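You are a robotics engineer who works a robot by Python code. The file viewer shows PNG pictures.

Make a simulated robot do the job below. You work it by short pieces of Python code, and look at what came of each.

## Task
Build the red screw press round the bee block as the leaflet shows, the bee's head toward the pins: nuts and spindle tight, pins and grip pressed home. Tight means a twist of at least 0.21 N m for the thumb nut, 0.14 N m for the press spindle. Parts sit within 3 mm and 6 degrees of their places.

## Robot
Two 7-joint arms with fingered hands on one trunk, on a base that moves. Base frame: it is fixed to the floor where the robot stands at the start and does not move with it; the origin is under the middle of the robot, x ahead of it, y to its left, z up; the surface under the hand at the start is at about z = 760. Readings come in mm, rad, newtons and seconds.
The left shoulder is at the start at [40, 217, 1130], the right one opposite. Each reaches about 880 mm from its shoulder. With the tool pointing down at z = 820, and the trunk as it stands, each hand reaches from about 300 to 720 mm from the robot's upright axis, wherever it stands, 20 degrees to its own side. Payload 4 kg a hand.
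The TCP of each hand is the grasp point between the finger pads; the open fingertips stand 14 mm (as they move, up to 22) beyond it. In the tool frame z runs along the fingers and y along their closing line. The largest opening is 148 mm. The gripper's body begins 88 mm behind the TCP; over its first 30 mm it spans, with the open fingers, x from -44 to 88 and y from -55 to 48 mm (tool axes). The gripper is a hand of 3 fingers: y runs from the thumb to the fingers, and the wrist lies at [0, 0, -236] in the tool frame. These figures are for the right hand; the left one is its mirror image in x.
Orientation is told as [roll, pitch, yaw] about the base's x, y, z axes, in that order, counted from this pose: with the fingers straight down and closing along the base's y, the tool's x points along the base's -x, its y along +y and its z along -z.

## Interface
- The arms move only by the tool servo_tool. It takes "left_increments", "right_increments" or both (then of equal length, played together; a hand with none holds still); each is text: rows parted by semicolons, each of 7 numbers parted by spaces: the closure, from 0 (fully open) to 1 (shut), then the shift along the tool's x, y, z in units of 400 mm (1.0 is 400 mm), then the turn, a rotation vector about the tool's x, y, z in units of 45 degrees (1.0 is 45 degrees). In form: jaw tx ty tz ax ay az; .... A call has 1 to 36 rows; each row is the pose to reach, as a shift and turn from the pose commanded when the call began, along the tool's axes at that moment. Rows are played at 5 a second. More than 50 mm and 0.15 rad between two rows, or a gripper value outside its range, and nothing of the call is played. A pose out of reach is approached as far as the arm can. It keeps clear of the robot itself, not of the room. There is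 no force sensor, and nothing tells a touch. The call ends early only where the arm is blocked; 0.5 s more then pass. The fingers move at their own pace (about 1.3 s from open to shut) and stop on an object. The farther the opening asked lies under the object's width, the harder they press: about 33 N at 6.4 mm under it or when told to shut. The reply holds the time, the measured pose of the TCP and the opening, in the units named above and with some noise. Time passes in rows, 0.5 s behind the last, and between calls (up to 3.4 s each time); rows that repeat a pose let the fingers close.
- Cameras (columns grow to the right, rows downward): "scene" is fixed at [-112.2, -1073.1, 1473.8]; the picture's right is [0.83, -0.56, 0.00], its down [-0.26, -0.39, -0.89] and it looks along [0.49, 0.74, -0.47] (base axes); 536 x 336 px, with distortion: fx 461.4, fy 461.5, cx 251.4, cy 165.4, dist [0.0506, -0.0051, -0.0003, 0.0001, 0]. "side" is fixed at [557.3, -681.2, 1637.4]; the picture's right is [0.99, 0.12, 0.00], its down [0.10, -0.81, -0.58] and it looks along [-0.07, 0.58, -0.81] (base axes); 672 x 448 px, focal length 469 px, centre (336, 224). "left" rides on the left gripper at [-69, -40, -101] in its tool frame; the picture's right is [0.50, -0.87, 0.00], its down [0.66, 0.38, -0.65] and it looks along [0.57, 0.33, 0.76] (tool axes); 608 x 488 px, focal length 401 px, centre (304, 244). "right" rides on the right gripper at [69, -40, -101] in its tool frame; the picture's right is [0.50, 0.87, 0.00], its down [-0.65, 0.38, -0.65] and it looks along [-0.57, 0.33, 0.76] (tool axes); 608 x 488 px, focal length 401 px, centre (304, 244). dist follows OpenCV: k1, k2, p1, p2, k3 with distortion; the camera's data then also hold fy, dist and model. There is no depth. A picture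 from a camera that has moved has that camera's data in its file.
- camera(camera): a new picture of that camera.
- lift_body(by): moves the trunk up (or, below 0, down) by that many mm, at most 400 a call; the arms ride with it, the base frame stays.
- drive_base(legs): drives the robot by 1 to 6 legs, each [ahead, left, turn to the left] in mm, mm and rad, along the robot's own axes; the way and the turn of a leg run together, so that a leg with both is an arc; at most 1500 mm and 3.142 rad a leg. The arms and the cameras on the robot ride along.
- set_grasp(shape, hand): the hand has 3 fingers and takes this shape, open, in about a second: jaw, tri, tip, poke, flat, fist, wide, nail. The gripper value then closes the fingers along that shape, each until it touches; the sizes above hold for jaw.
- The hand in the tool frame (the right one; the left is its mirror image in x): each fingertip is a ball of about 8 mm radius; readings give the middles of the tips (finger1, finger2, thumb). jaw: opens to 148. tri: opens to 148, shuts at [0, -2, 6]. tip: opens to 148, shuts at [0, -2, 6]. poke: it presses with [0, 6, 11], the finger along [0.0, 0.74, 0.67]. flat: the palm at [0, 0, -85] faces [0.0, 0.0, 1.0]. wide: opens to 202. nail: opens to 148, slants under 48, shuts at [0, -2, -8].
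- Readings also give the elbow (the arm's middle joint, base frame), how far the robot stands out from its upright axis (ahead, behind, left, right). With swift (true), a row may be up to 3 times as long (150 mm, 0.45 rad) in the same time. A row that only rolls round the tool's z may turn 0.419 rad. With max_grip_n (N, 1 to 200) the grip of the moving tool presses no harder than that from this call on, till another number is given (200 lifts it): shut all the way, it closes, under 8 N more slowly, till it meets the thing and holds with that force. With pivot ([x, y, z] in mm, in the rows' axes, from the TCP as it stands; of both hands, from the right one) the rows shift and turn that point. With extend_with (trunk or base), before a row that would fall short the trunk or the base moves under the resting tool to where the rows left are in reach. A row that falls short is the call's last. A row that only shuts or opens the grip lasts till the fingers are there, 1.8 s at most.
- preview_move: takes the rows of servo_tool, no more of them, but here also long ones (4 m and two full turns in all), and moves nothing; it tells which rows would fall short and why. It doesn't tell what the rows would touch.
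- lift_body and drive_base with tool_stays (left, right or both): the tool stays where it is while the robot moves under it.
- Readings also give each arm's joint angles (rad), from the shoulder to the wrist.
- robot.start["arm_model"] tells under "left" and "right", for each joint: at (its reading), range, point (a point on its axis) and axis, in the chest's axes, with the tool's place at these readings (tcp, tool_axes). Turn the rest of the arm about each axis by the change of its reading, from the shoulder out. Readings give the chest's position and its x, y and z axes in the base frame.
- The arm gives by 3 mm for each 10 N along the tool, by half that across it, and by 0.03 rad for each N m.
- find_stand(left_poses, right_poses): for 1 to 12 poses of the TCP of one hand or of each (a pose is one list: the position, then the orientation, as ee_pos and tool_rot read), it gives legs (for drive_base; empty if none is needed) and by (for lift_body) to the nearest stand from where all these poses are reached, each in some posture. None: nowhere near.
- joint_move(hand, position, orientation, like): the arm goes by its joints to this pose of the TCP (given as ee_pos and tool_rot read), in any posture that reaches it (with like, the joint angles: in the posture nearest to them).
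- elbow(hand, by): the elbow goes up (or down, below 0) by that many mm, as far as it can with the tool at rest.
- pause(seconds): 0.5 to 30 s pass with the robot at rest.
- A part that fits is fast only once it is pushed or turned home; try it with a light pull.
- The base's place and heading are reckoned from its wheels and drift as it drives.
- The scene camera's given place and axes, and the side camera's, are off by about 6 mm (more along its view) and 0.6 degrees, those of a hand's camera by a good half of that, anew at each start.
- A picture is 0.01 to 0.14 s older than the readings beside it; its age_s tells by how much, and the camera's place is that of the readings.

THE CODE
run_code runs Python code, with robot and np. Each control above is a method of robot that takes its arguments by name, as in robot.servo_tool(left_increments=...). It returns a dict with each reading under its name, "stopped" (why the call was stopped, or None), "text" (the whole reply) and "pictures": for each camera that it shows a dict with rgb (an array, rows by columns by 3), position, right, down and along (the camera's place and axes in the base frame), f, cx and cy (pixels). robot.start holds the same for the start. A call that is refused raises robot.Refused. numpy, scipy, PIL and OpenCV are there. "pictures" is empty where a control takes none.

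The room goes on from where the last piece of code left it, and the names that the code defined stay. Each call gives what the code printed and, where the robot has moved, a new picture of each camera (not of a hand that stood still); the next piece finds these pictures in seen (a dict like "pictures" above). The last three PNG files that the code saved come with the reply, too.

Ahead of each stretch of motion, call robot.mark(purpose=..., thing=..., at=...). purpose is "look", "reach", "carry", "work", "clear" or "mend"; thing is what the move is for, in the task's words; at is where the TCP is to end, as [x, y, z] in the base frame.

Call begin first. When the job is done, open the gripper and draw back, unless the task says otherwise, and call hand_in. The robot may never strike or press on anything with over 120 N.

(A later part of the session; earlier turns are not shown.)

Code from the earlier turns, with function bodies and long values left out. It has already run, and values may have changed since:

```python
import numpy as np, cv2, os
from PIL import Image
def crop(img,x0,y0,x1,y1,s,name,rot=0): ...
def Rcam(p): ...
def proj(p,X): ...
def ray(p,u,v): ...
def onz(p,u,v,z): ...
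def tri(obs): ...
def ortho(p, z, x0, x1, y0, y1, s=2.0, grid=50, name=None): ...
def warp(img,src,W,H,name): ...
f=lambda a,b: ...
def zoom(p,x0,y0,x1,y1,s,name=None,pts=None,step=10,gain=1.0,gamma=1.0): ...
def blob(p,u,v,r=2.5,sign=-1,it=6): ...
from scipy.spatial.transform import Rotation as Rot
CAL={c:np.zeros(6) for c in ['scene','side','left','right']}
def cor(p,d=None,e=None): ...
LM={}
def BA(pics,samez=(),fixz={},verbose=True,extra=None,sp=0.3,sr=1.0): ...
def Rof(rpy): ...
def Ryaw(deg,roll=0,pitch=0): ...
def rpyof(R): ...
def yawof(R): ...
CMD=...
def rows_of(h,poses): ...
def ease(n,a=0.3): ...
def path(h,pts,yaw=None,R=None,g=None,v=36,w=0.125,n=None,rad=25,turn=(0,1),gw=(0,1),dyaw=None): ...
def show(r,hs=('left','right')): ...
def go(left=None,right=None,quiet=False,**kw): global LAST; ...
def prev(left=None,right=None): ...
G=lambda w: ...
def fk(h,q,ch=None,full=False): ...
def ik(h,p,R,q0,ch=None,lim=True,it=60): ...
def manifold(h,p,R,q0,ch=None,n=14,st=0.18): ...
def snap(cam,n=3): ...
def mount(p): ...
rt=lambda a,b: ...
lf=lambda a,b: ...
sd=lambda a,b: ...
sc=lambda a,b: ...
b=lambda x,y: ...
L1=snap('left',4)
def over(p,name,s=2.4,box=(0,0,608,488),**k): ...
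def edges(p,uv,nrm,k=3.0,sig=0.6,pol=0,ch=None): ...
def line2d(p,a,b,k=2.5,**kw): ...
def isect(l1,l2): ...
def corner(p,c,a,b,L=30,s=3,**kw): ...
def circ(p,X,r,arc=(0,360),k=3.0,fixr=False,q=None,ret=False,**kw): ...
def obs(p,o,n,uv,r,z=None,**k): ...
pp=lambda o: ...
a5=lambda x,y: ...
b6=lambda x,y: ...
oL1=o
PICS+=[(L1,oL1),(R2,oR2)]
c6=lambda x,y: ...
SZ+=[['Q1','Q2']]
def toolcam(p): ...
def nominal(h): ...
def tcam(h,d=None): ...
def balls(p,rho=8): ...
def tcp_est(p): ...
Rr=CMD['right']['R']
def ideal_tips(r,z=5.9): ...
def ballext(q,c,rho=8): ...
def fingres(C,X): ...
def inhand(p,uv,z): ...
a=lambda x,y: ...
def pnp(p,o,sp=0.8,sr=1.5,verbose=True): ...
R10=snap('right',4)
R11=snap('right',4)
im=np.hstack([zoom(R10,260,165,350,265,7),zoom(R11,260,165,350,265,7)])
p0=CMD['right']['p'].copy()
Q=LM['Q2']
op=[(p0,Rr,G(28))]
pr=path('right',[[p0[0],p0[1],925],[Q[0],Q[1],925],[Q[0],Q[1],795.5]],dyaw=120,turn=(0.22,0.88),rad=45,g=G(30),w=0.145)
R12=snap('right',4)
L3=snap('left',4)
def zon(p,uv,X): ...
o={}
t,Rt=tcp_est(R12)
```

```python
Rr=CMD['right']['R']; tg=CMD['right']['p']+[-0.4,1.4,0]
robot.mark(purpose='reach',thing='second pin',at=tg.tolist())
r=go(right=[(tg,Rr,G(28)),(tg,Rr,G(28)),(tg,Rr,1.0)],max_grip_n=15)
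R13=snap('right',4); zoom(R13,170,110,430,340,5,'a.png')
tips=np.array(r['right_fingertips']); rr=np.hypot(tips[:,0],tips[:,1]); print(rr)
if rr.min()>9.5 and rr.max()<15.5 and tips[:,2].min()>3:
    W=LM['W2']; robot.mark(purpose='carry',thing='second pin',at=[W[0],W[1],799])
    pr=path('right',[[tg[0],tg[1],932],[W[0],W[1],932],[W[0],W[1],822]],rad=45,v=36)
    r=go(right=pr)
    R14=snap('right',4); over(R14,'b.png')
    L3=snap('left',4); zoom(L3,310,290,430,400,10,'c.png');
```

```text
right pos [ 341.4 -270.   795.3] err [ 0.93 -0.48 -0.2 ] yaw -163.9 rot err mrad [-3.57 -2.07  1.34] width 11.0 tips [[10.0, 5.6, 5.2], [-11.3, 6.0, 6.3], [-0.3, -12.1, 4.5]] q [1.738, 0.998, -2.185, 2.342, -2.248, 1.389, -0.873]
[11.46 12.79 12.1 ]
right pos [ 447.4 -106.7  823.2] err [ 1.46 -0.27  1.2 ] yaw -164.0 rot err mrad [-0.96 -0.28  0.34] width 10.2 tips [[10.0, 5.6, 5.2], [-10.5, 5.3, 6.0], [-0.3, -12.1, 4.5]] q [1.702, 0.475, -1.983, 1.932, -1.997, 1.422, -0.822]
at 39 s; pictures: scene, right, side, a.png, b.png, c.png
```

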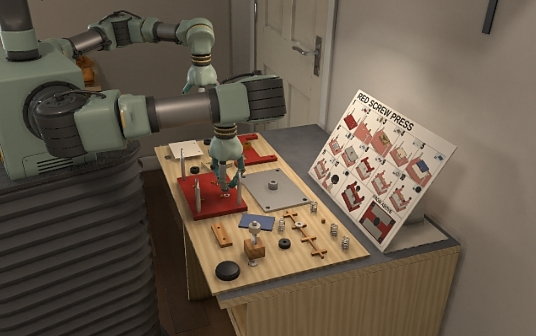

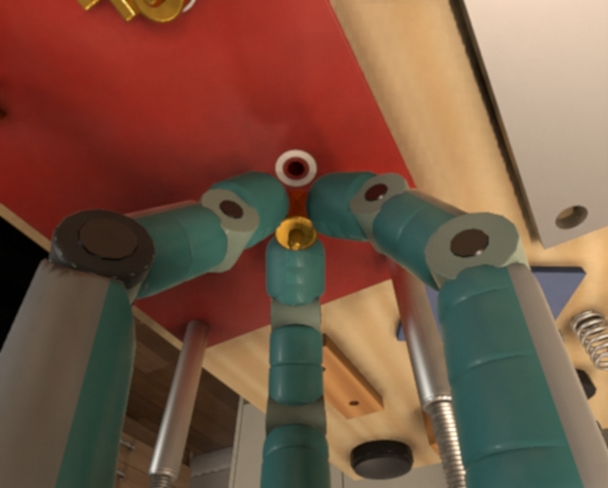

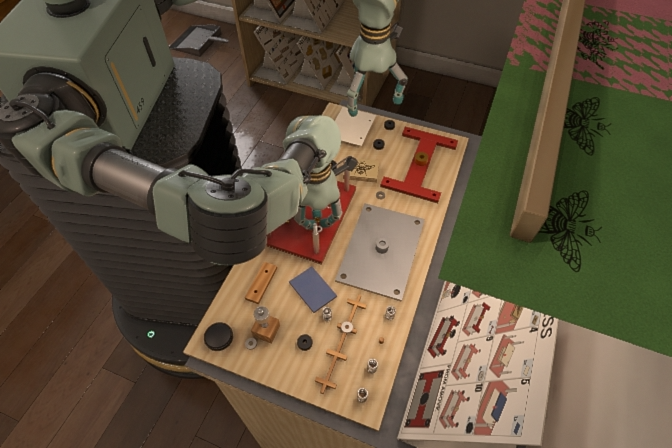

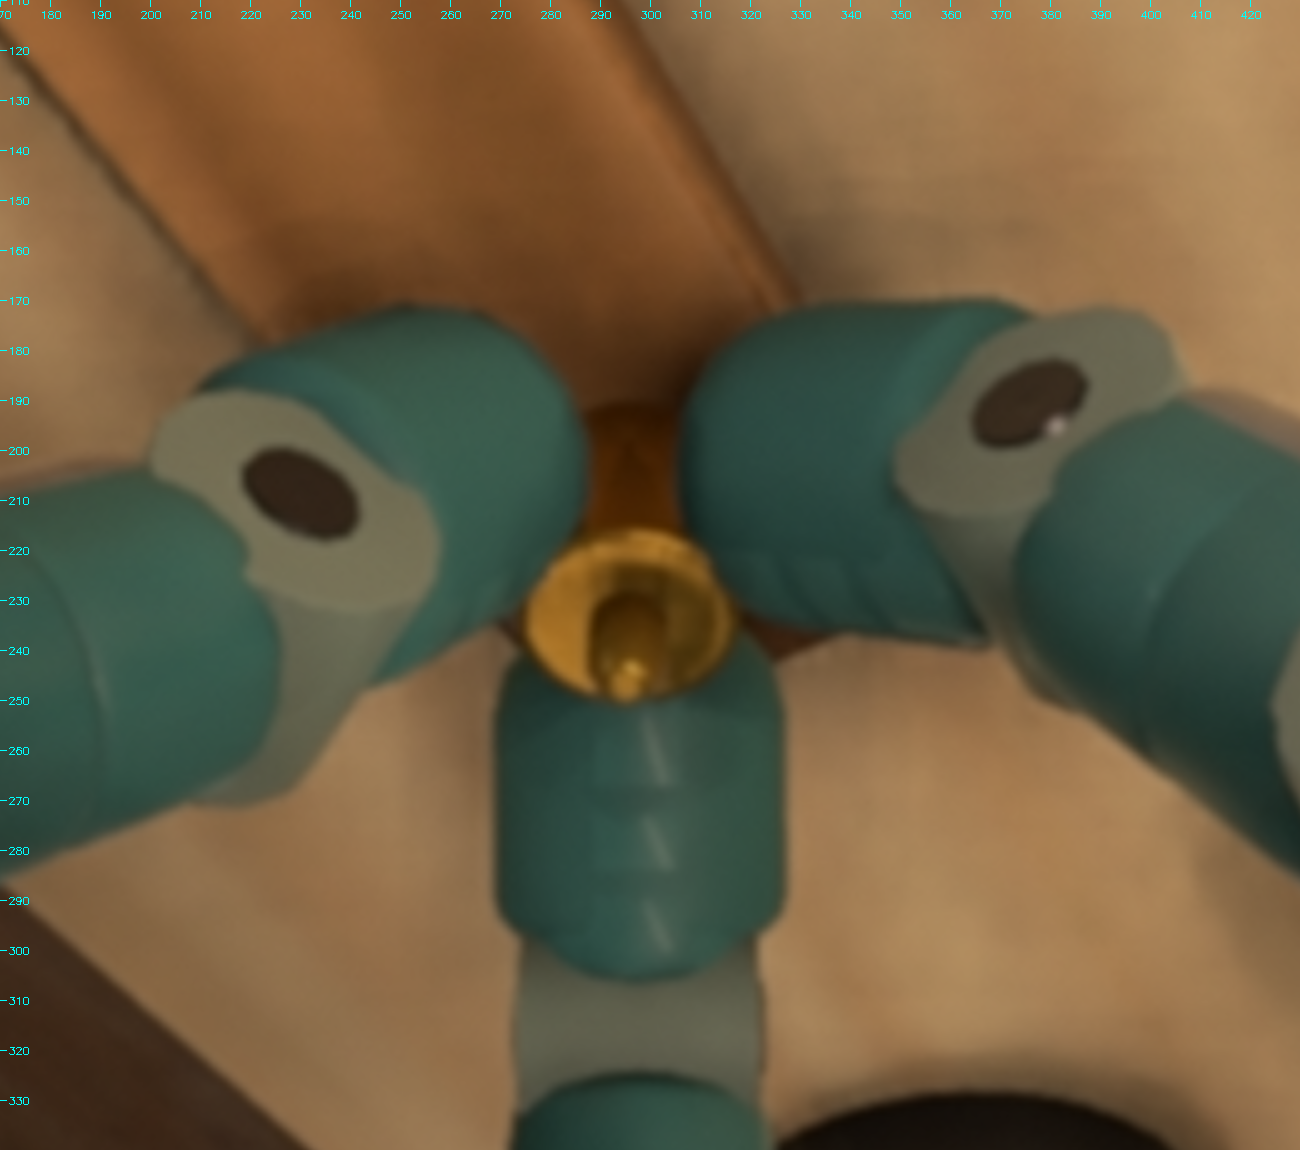

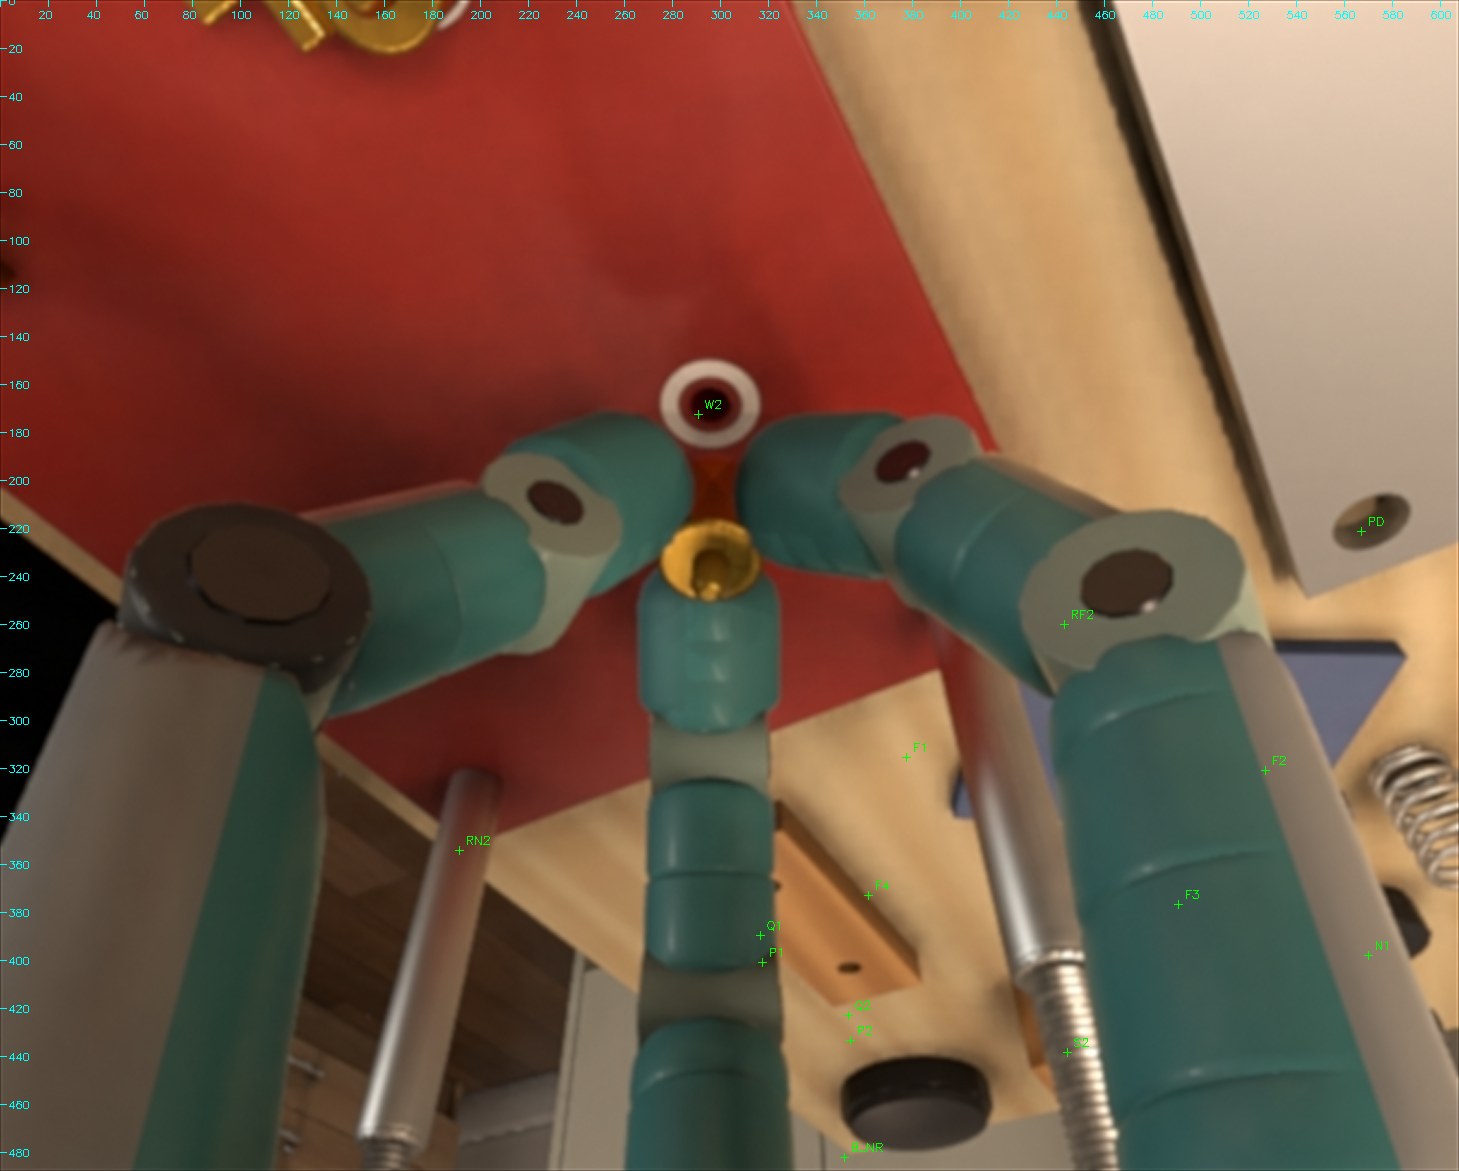

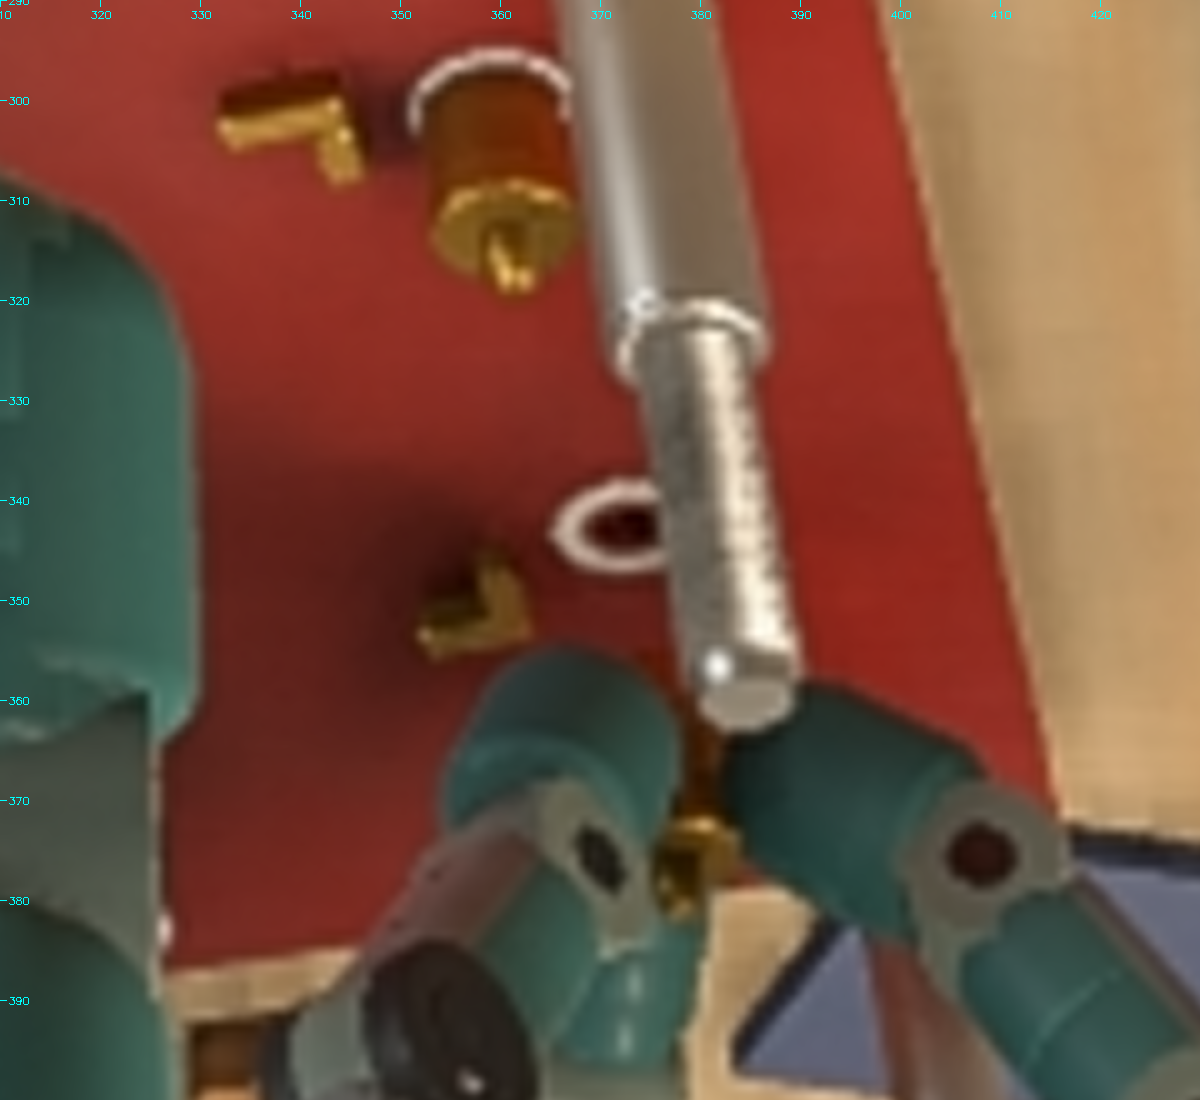

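```python
a=lambda x,y:(x/2.4,y/2.4); o={}
obs(R14,o,'W2',a(710,404),8,pol=-1,k=2); obs(R14,o,'PD',a(1372,521),6.6)
PICS.append((R14,o)); oR14=o
names=BA(PICS,SZ,sp=0.7,sr=1.3,extra=fingres,verbose=False); print(CAL,R14['e'])
t,Rt=tcp_est(R14); print('tcp',t,t-CMD['right']['p'],'W2',LM['W2'],LM['W2']-t)
for z in (0,1,2):
    c=circ(R14,onz(cor(R14),295.8,233,t[2]-z),7,k=2); print(z,c,Rt.T@(c[0]-t))
```

```text
W2 [ 448.41 -106.62  784.8 ] 7.91 0.06
PD [ 515.98 -211.91  777.41] 6.49 0.07
{'scene': array([-2.34, -0.45, -1.91,  5.55,  1.93,  5.16]), 'side': array([-0.56,  2.87, -1.75,  5.03,  1.38, -0.17]), 'left': array([-0.67,  0.99,  0.12,  2.37, -0.1 ,  6.16]), 'right': array([ 2.34, -2.36,  2.62, -2.4 , -0.49, -1.3 ])} [-1.43  0.94  0.03  0.46  0.53 -0.07]
tcp [ 446.04 -107.82  823.36] [ 0.1  -1.39  1.36] W2 [ 446.29 -106.47  784.58] [  0.24   1.35 -38.78]
0 (array([ 446.16, -107.6 ,  823.36]), 6.37, (np.float64(296.21424501548745), np.float64(234.62189756954967)), 0.08) [ 0.18 -0.18  0.  ]
1 (array([ 445.58, -108.18,  822.36]), 6.44, (np.float64(296.2202148200504), np.float64(234.62863557831025)), 0.07) [-0.55  0.21  1.  ]
2 (array([ 444.99, -108.75,  821.36]), 6.5, (np.float64(296.23607080489484), np.float64(234.63097270727937)), 0.08) [-1.27  0.61  2.  ]
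at 39 s; pictures: none, as the robot has not moved
```

```python
p0=CMD['right']['p'].copy(); d=np.array([0.3,1.3,0])
robot.mark(purpose='carry',thing='second pin',at=(p0+d+[0,0,-21]).tolist())
r=go(right=[(p0+d+[0,0,-z],Rr,1.0) for z in (3,8,13,17,19.5,21)])
R15=snap('right',4); zoom(R15,230,150,370,270,8,'a.png')
o={}; obs(R15,o,'W2',(296.6,192),7.95,arc=(-45,45),pol=-1,k=4,fixr=True); obs(R15,o,'PD',proj(cor(R15),LM['PD']),6.55,k=6); pnp(R15,o); t,Rt=tcp_est(R15); print(t,t-CMD['right']['p'],LM['W2'])
```

```text
right pos [ 446.3 -104.8  804.4] err [0.06 0.33 3.4 ] yaw -164.0 rot err mrad [-0.96 -0.28 -0.66] width 10.2 tips [[10.0, 5.6, 5.2], [-9.9, 5.9, 5.9], [-0.3, -12.1, 4.5]] q [1.663, 0.464, -1.995, 1.913, -2.026, 1.398, -0.805]
W2 [ 448.58 -105.58  784.58] 7.95 0.0
PD [ 514.67 -213.86  777.12] 6.5 0.07
e [-0.73  1.54  0.28  0.04 -0.05 14.44] {'W2': [-0.1, 0.8], 'PD': [0.1, -0.8]}
[ 444.94 -107.65  805.77] [-1.3  -2.52  4.77] [ 446.29 -106.47  784.58]
at 41 s; pictures: scene, right, side, a.png
```

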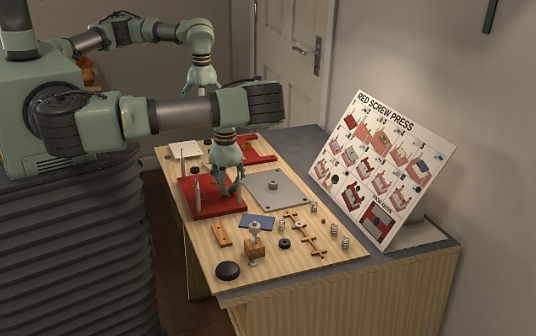

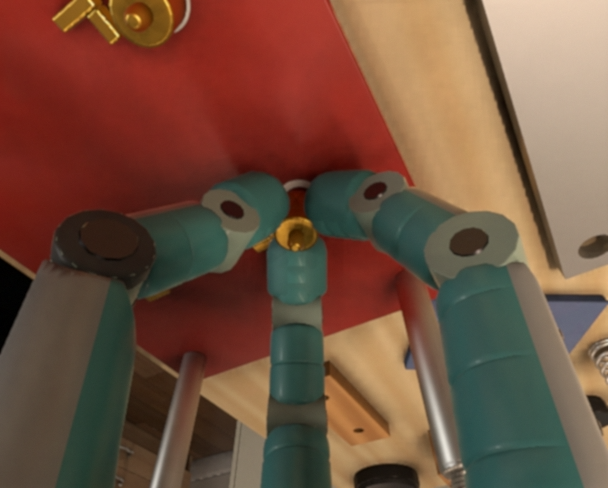

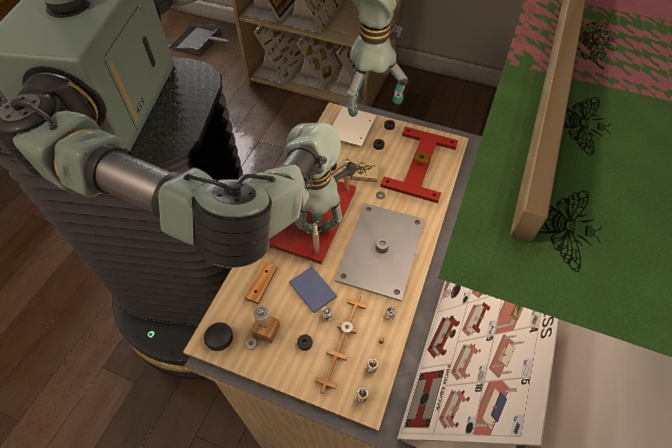

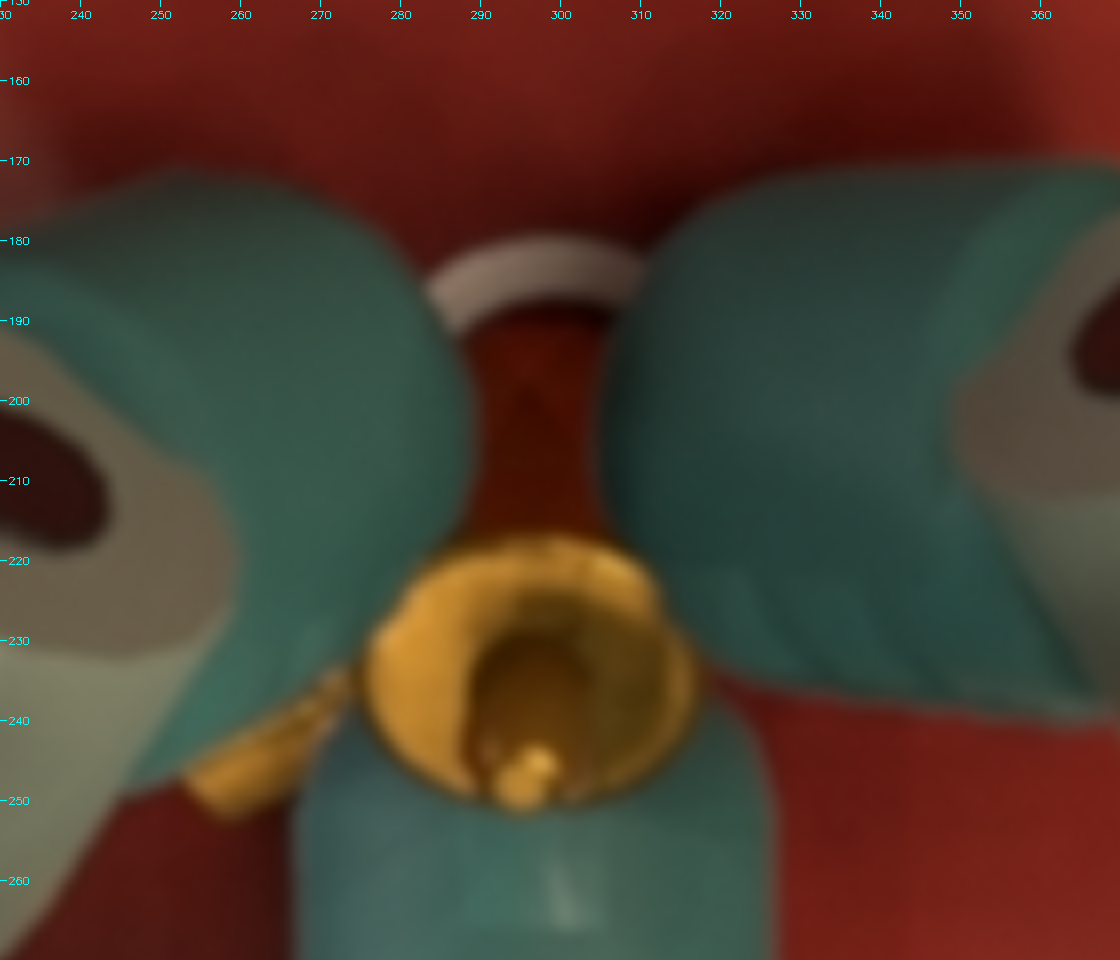

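```python
p0=CMD['right']['p'].copy(); d=R15['right']*0.7; d[2]=0; print(d)
robot.mark(purpose='work',thing='second pin',at=(p0+d+[0,0,-10]).tolist())
r=go(right=[(p0+d+[0,0,-z],Rr,1.0) for z in (0.5,2,4,6,8,10)],max_grip_n=25)
R16=snap('right',4); zoom(R16,230,150,370,270,8,'a.png')
L3=snap('left',4); zoom(L3,310,290,430,400,10,'c.png');
```

```text
[ 0.5  -0.49  0.  ]
right pos [ 446.4 -105.   798.1] err [-0.35  0.62  7.1 ] yaw -164.0 rot err mrad [-0.96 -0.28 -0.66] width 11.5 tips [[10.2, 5.1, 4.9], [-10.3, 6.2, 4.5], [0.4, -11.4, 4.5]] q [1.651, 0.461, -1.998, 1.902, -2.032, 1.391, -0.806]
at 42 s; pictures: scene, right, side, a.png, c.png
```

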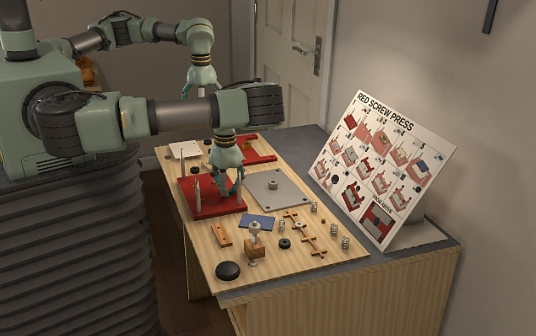

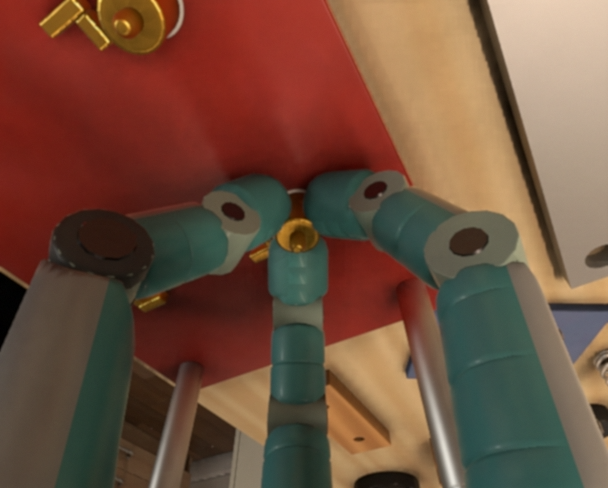

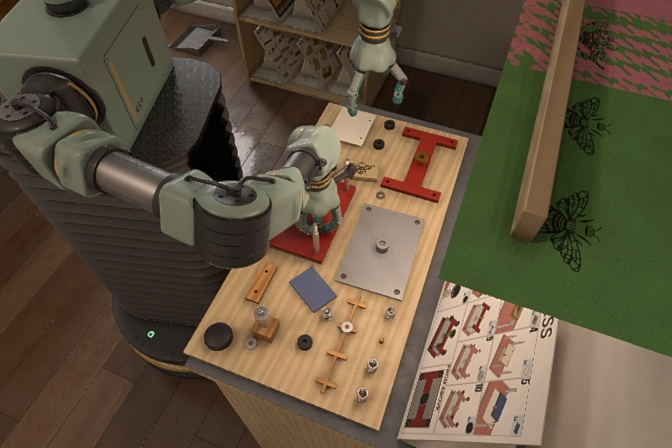

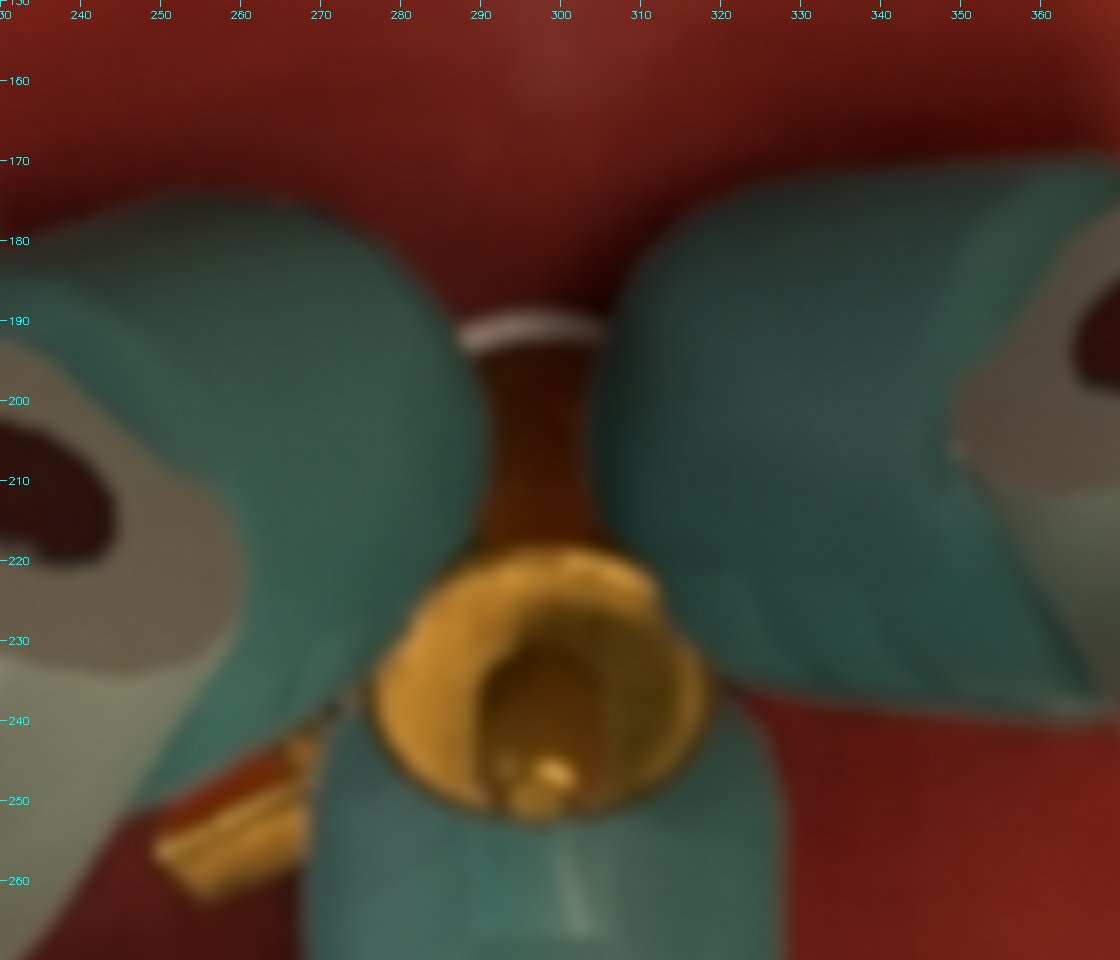

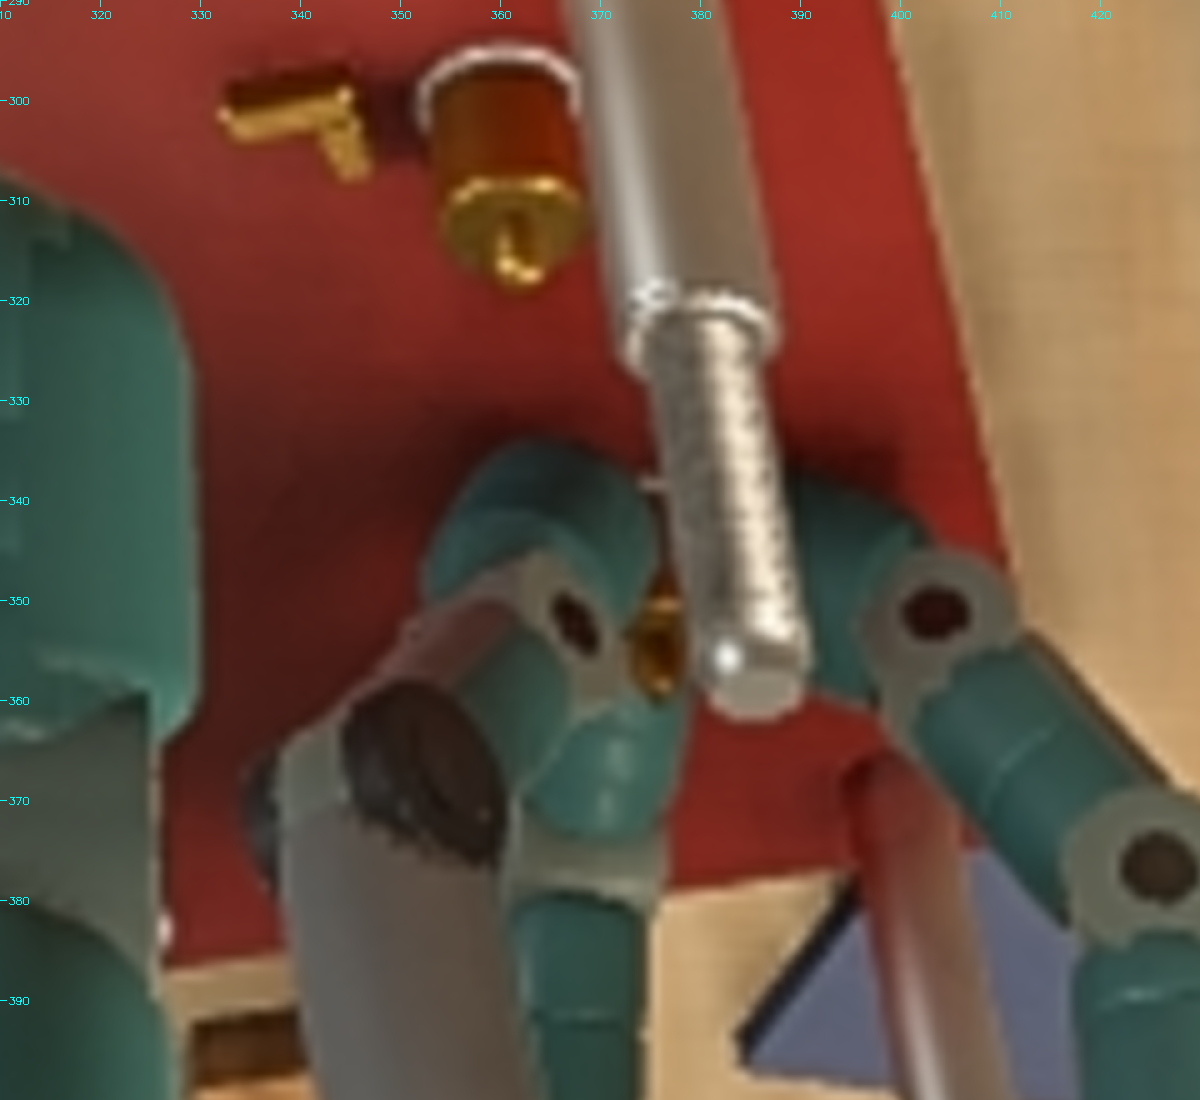

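```python
p0=CMD['right']['p'].copy()
robot.mark(purpose='work',thing='second pin',at=(p0+[0,0,-4.5]).tolist())
r=go(right=[(p0+[0,0,-z],Rr,1.0) for z in (2.5,4.5)])
R17=snap('right',4)
r=go(right=[(np.array([p0[0],p0[1],z]),Rr,1.0) for z in (793,798,800.5)])
R18=snap('right',4)
im=np.hstack([zoom(q,260,170,335,265,6) for q in (R16,R17,R18)]); Image.fromarray(im).save('a.png')
t=tcam('left')
for nm,uv in [('knuckle',(608,211)),('distal',(530,130.5))]:
    d=ray(t,*uv); print(nm,t['position']+d*(-11-t['position'][0])/d[0])
K=[onz(cor(L1),*oL1[n][:2],LM['K1'][2]) for n in ['K1','K2','K3','K4']]; K=np.array(K); print(K,K.mean(0),LM['B_NL'])
```

```text
right pos [ 446.4 -104.8  797.9] err [-0.35  0.82 11.4 ] yaw -164.0 rot err mrad [-0.96 -0.28 -0.66] width 11.6 tips [[10.5, 6.9, 4.2], [-10.3, 6.2, 4.5], [0.0, -10.8, 4.5]] q [1.648, 0.461, -1.998, 1.899, -2.032, 1.389, -0.808]
right pos [ 445.9 -106.1  798.4] err [-0.85 -0.48 -2.1 ] yaw -164.0 rot err mrad [-1.51  1.65  0.34] width 11.3 tips [[10.7, 6.0, 4.5], [-10.3, 6.2, 4.5], [0.0, -11.8, 5.1]] q [1.653, 0.463, -1.998, 1.908, -2.03, 1.393, -0.806]
knuckle [-11.   -62.46 -48.46]
distal [-11.   -62.3  -18.84]
[[481.52  56.42 783.46]
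 [563.68  55.47 783.46]
 [564.36 113.56 783.46]
 [482.27 114.65 783.46]] [522.96  85.03 783.46] [411.04 329.92 768.61]
at 44 s; pictures: scene, side, a.png
```

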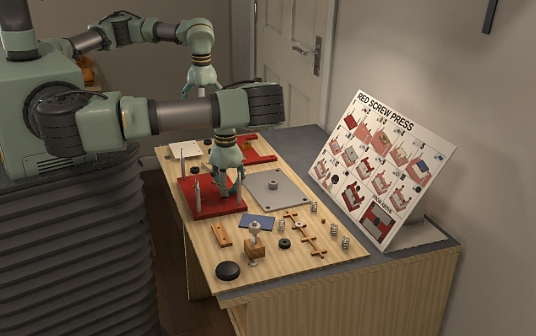

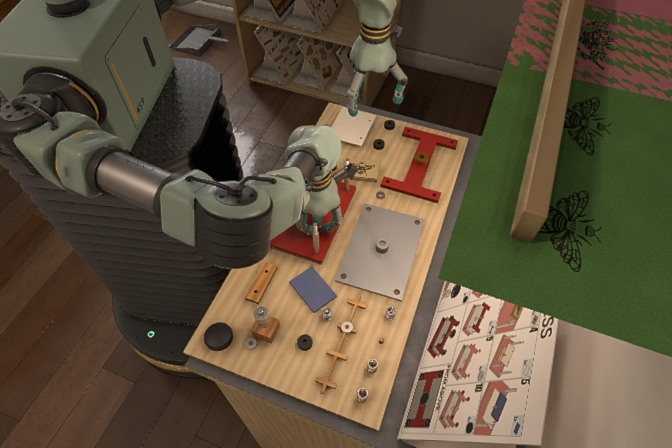

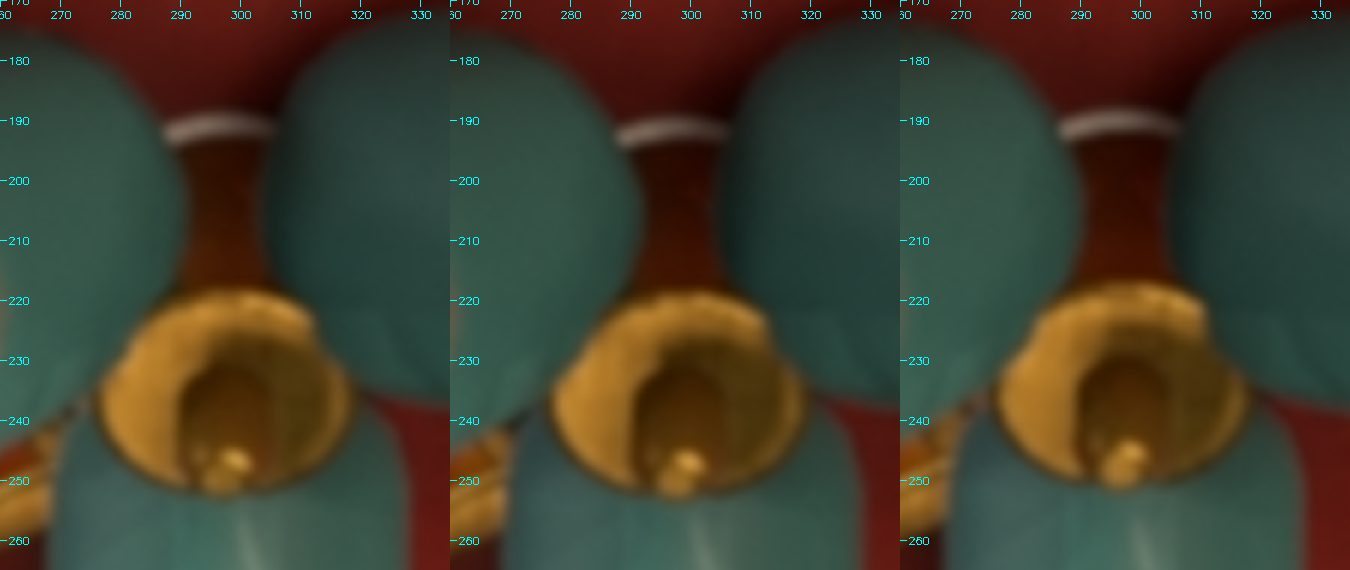

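```python
p0=CMD['right']['p'].copy(); p0[2]-=1
robot.mark(purpose='clear',thing='second pin',at=[470,-330,930])
r=go(right=[(p0,Rr,G(28))],quiet=True)
pr=path('right',[[p0[0],p0[1],930],[470,-330,930]],dyaw=44,turn=(0.4,1),gw=(0.45,1),rad=45,g=G(80))
tb=np.array([533.5,85.5,850])+[2,1,0]
pl=path('left',[[tb[0],tb[1]+8,900],tb],g=G(78),n=len(pr),gw=(0,0.4),rad=60)
robot.mark(purpose='reach',thing='bee block',at=[tb[0],tb[1],785])
r=go(right=pr,left=pl)
L4=snap('left',4); over(L4,'b.png')
```

```text
left pos [534.   84.8 851.6] err [-1.5 -1.7  1.6] yaw 88.9 rot err mrad [ 0.07  4.   -2.34] width 77.4 tips [[-40.4, 22.8, 6.0], [41.1, 23.6, 6.6], [-0.3, -47.2, 5.7]] q [1.513, 0.387, -1.606, 1.531, -2.199, 1.829, 0.552]
right pos [ 468.9 -330.6  930.8] err [-1.1 -0.6  0.8] yaw -120.0 rot err mrad [ 6.1   4.56 -0.59] width 78.7 tips [[41.0, 22.5, 5.9], [-40.7, 24.1, 6.0], [-0.2, -48.3, 6.2]] q [2.082, 0.955, -2.171, 1.848, -1.803, 1.587, -2.309]
at 48 s; pictures: scene, right, left, side, b.png
```

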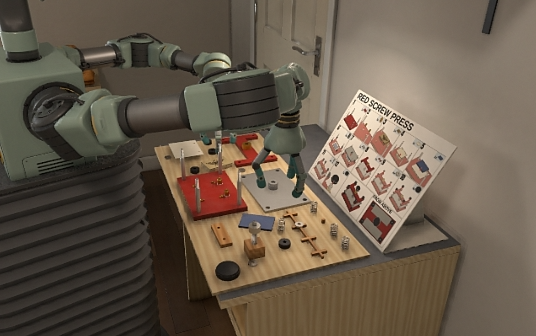

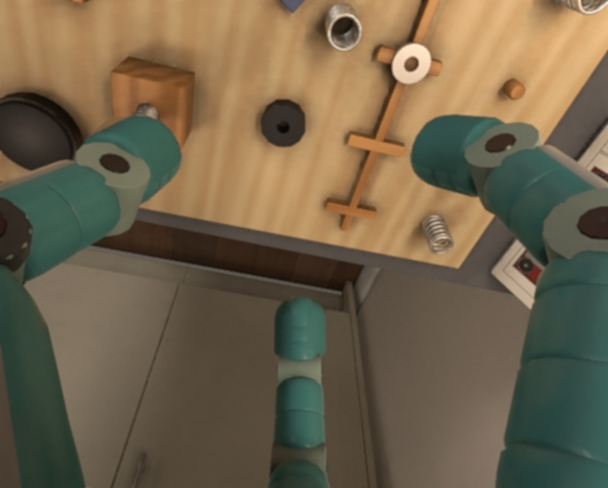

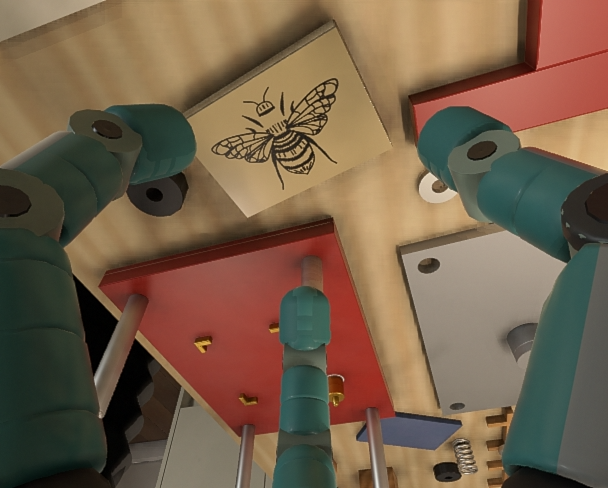

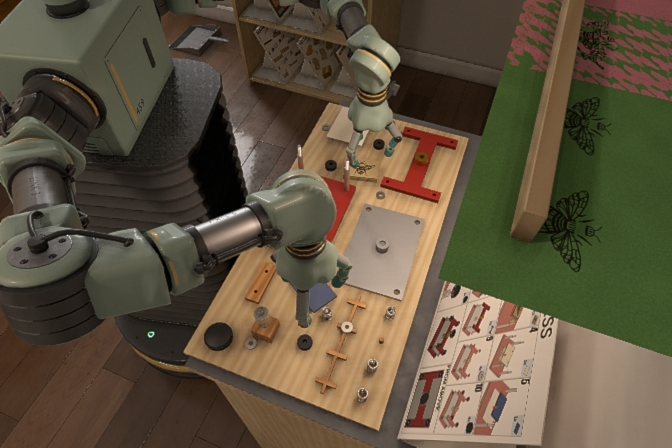

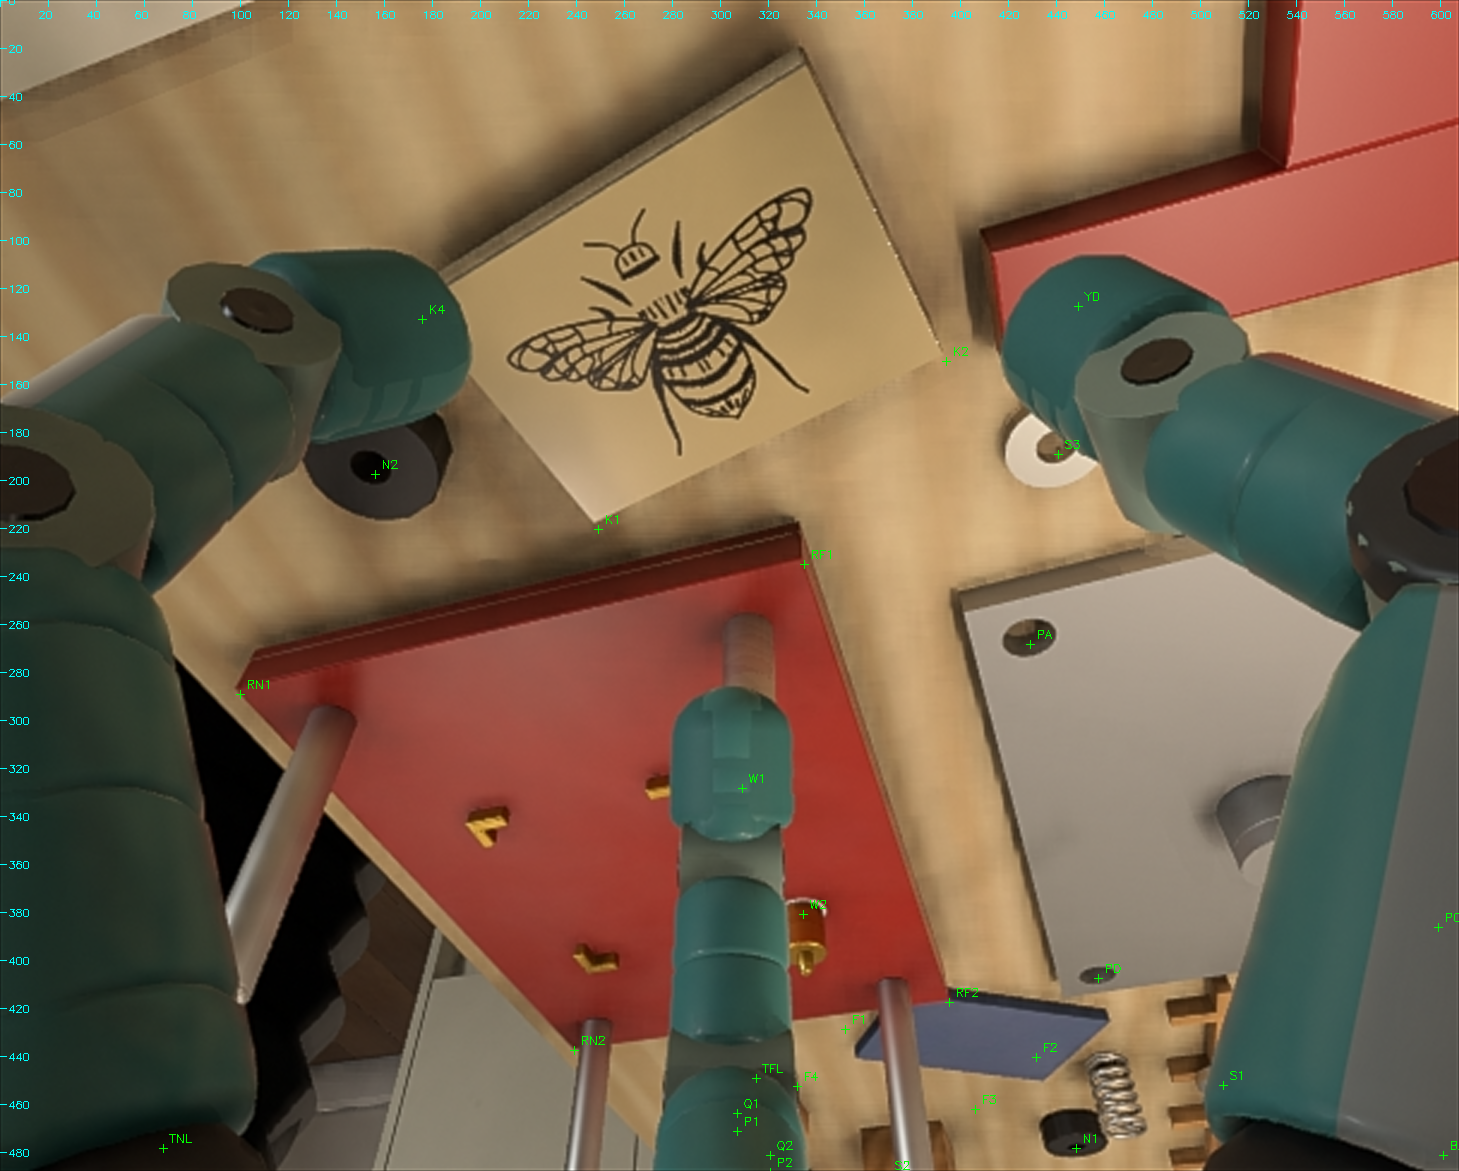

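```python
R19=snap('right',4)
o={}
obs(L4,o,'N2',a(370,467),4.1,k=2); obs(L4,o,'PA',a(1029,637),6.55); obs(L4,o,'PD',a(1097,975),6.55); obs(L4,o,'S3',a(1051,447),11,arc=(100,250),fixr=True)
o['K1']=corner(L4,a(595,522),a(472,375),a(943,348)); o['K2']=a(943,348); o['K3']=a(806,65)
o['RF1']=corner(L4,a(803,558),a(236,688),a(947,997),k=2); o['RN1']=a(236,688); o['RF2']=a(947,997)
PICS.append((L4,o)); oL4=o
o={}
obs(R19,o,'N1',(283.5,127),4.1,k=2); obs(R19,o,'S1',(411.3,63.7),11,arc=(0,360),k=2); o['B_FR']=(458.5,267.5,0.7)
PICS.append((R19,o)); oR19=o
names=BA(PICS,SZ,sp=0.8,sr=1.3,extra=fingres)
t,Rt=tcp_est(L4); print('tcp',t,t-CMD['left']['p'],Rot.from_matrix(Rt@CMD['left']['R'].T).as_rotvec()*1000)
K=np.array([LM[n] for n in ['K1','K2','K3','K4']]); print(K,K.mean(0)); print({n:LM[n] for n in ['TFL','RF1','RN1','B_NL','N2']})
```

```text
N2 [448.04  93.61 781.11] 4.24 0.05
PA [551.45 -30.37 777.1 ] 6.58 0.07
PD [ 514.61 -210.27  777.12] 6.5 0.08
S3 [575.74  18.22 772.78] 11.0 0.07
N1 [ 457.65 -363.11  781.11] 4.01 0.08
S1 [ 533.56 -324.73  780.55] 11.14 0.08
scene [-2.05 -0.17 -2.81  5.54  2.21  5.43] +- [2.4  2.26 2.76 1.63 1.77 2.04]
side [-0.49  3.06 -2.04  4.97  1.46  0.31] +- [2.27 2.19 1.82 2.05 2.18 1.74]
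left [-0.71  1.09  0.46  2.86 -0.4   6.29] +- [0.32 0.73 0.84 1.49 1.6  1.53]
right [ 2.25 -2.43  2.52 -2.4  -1.1  -1.15] +- [0.22 0.47 0.52 1.27 1.34 1.31]
0 scene 33 rms 0.18  []
1 side 41 rms 0.24  []
2 right 35 rms 0.35 [ 0.39  0.39  0.33 -0.7   0.24  0.05] []
3 left 11 rms 0.33 [ 0.31  0.01 -1.65 -0.59 -0.08  0.76] []
4 right 24 rms 0.32 [-0.01 -0.37  0.2  -0.86 -0.5   0.08] []
5 left 32 rms 0.28 [ 0.45 -0.5  -0.08  0.41 -0.25 -0.1 ] [('K2', [-0.2, -1.2])]
6 right 7 rms 0.23 [ 0.06 -1.36  0.24  0.9   0.39 -0.13] []
7 right 1 rms 0.02 [ 0.17 -0.35 -0.17 -0.11 -0.05  0.  ] []
8 right 6 rms 0.43 [-0.12  0.84  0.8   0.13 -0.37  0.33] []
9 right 1 rms 0.05 [-0.13 -0.77 -0.03 -0.24  0.04 -0.01] []
10 right 2 rms 0.09 [-1.57  0.87  0.08  0.37  0.51 -0.17] []
11 left 10 rms 0.20 [ 0.51  0.85  0.4   0.49 -0.19 -0.19] []
12 right 3 rms 0.26 [-0.2   0.15 -0.7   0.22 -0.02 -0.07] []
tcp [533.93  84.31 851.51] [-1.57 -2.19  1.51] [ 1.5   3.91 -2.09]
[[481.32  56.79 783.04]
 [563.84  56.75 783.02]
 [564.22 113.74 782.99]
 [482.11 114.24 782.92]] [522.87  85.38 782.99]
{'TFL': array([494.6 ,  11.88, 886.87]), 'RF1': array([516.42,  25.39, 784.11]), 'RN1': array([370.6 ,  60.72, 784.01]), 'B_NL': array([410.71, 330.79, 767.78]), 'N2': array([447.48,  92.02, 780.76])}
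at 48 s; pictures: none, as the robot has not moved
```

```python
tg=CMD['left']['p']+np.array([533.0,85.6,783.7])-t
robot.mark(purpose='reach',thing='bee block',at=tg.tolist())
pl=path('left',[tg],yaw=89.5,v=20); Rl=pl[-1][1]
pl+=[(tg,Rl,G(78))]*1
r=go(left=pl)
if np.abs(np.array(r['left_ee_pos'])-tg).max()<3.5:
    r=go(left=[(tg,Rl,1.0)],max_grip_n=15)
L5=snap('left',4); zoom(L5,0,0,608,488,2.4,'b.png',balls(L5),step=20);
```

```text
left pos [534.9  87.7 783.5] err [ 0.33 -0.09  1.31] yaw 89.3 rot err mrad [ 1.08  6.99 -4.07] width 77.4 tips [[-40.4, 22.8, 6.0], [41.1, 23.6, 6.6], [-0.3, -47.2, 5.7]] q [1.375, 0.377, -1.607, 1.484, -2.279, 1.744, 0.572]
left pos [534.9  87.2 783.2] err [ 0.33 -0.59  1.01] yaw 89.5 rot err mrad [-1.97  3.02 -0.07] width 56.0 tips [[-33.8, 16.4, 4.9], [34.3, 15.7, 4.8], [0.1, -29.3, 3.1]] q [1.374, 0.38, -1.606, 1.489, -2.283, 1.738, 0.578]
at 51 s; pictures: scene, left, side, b.png
```

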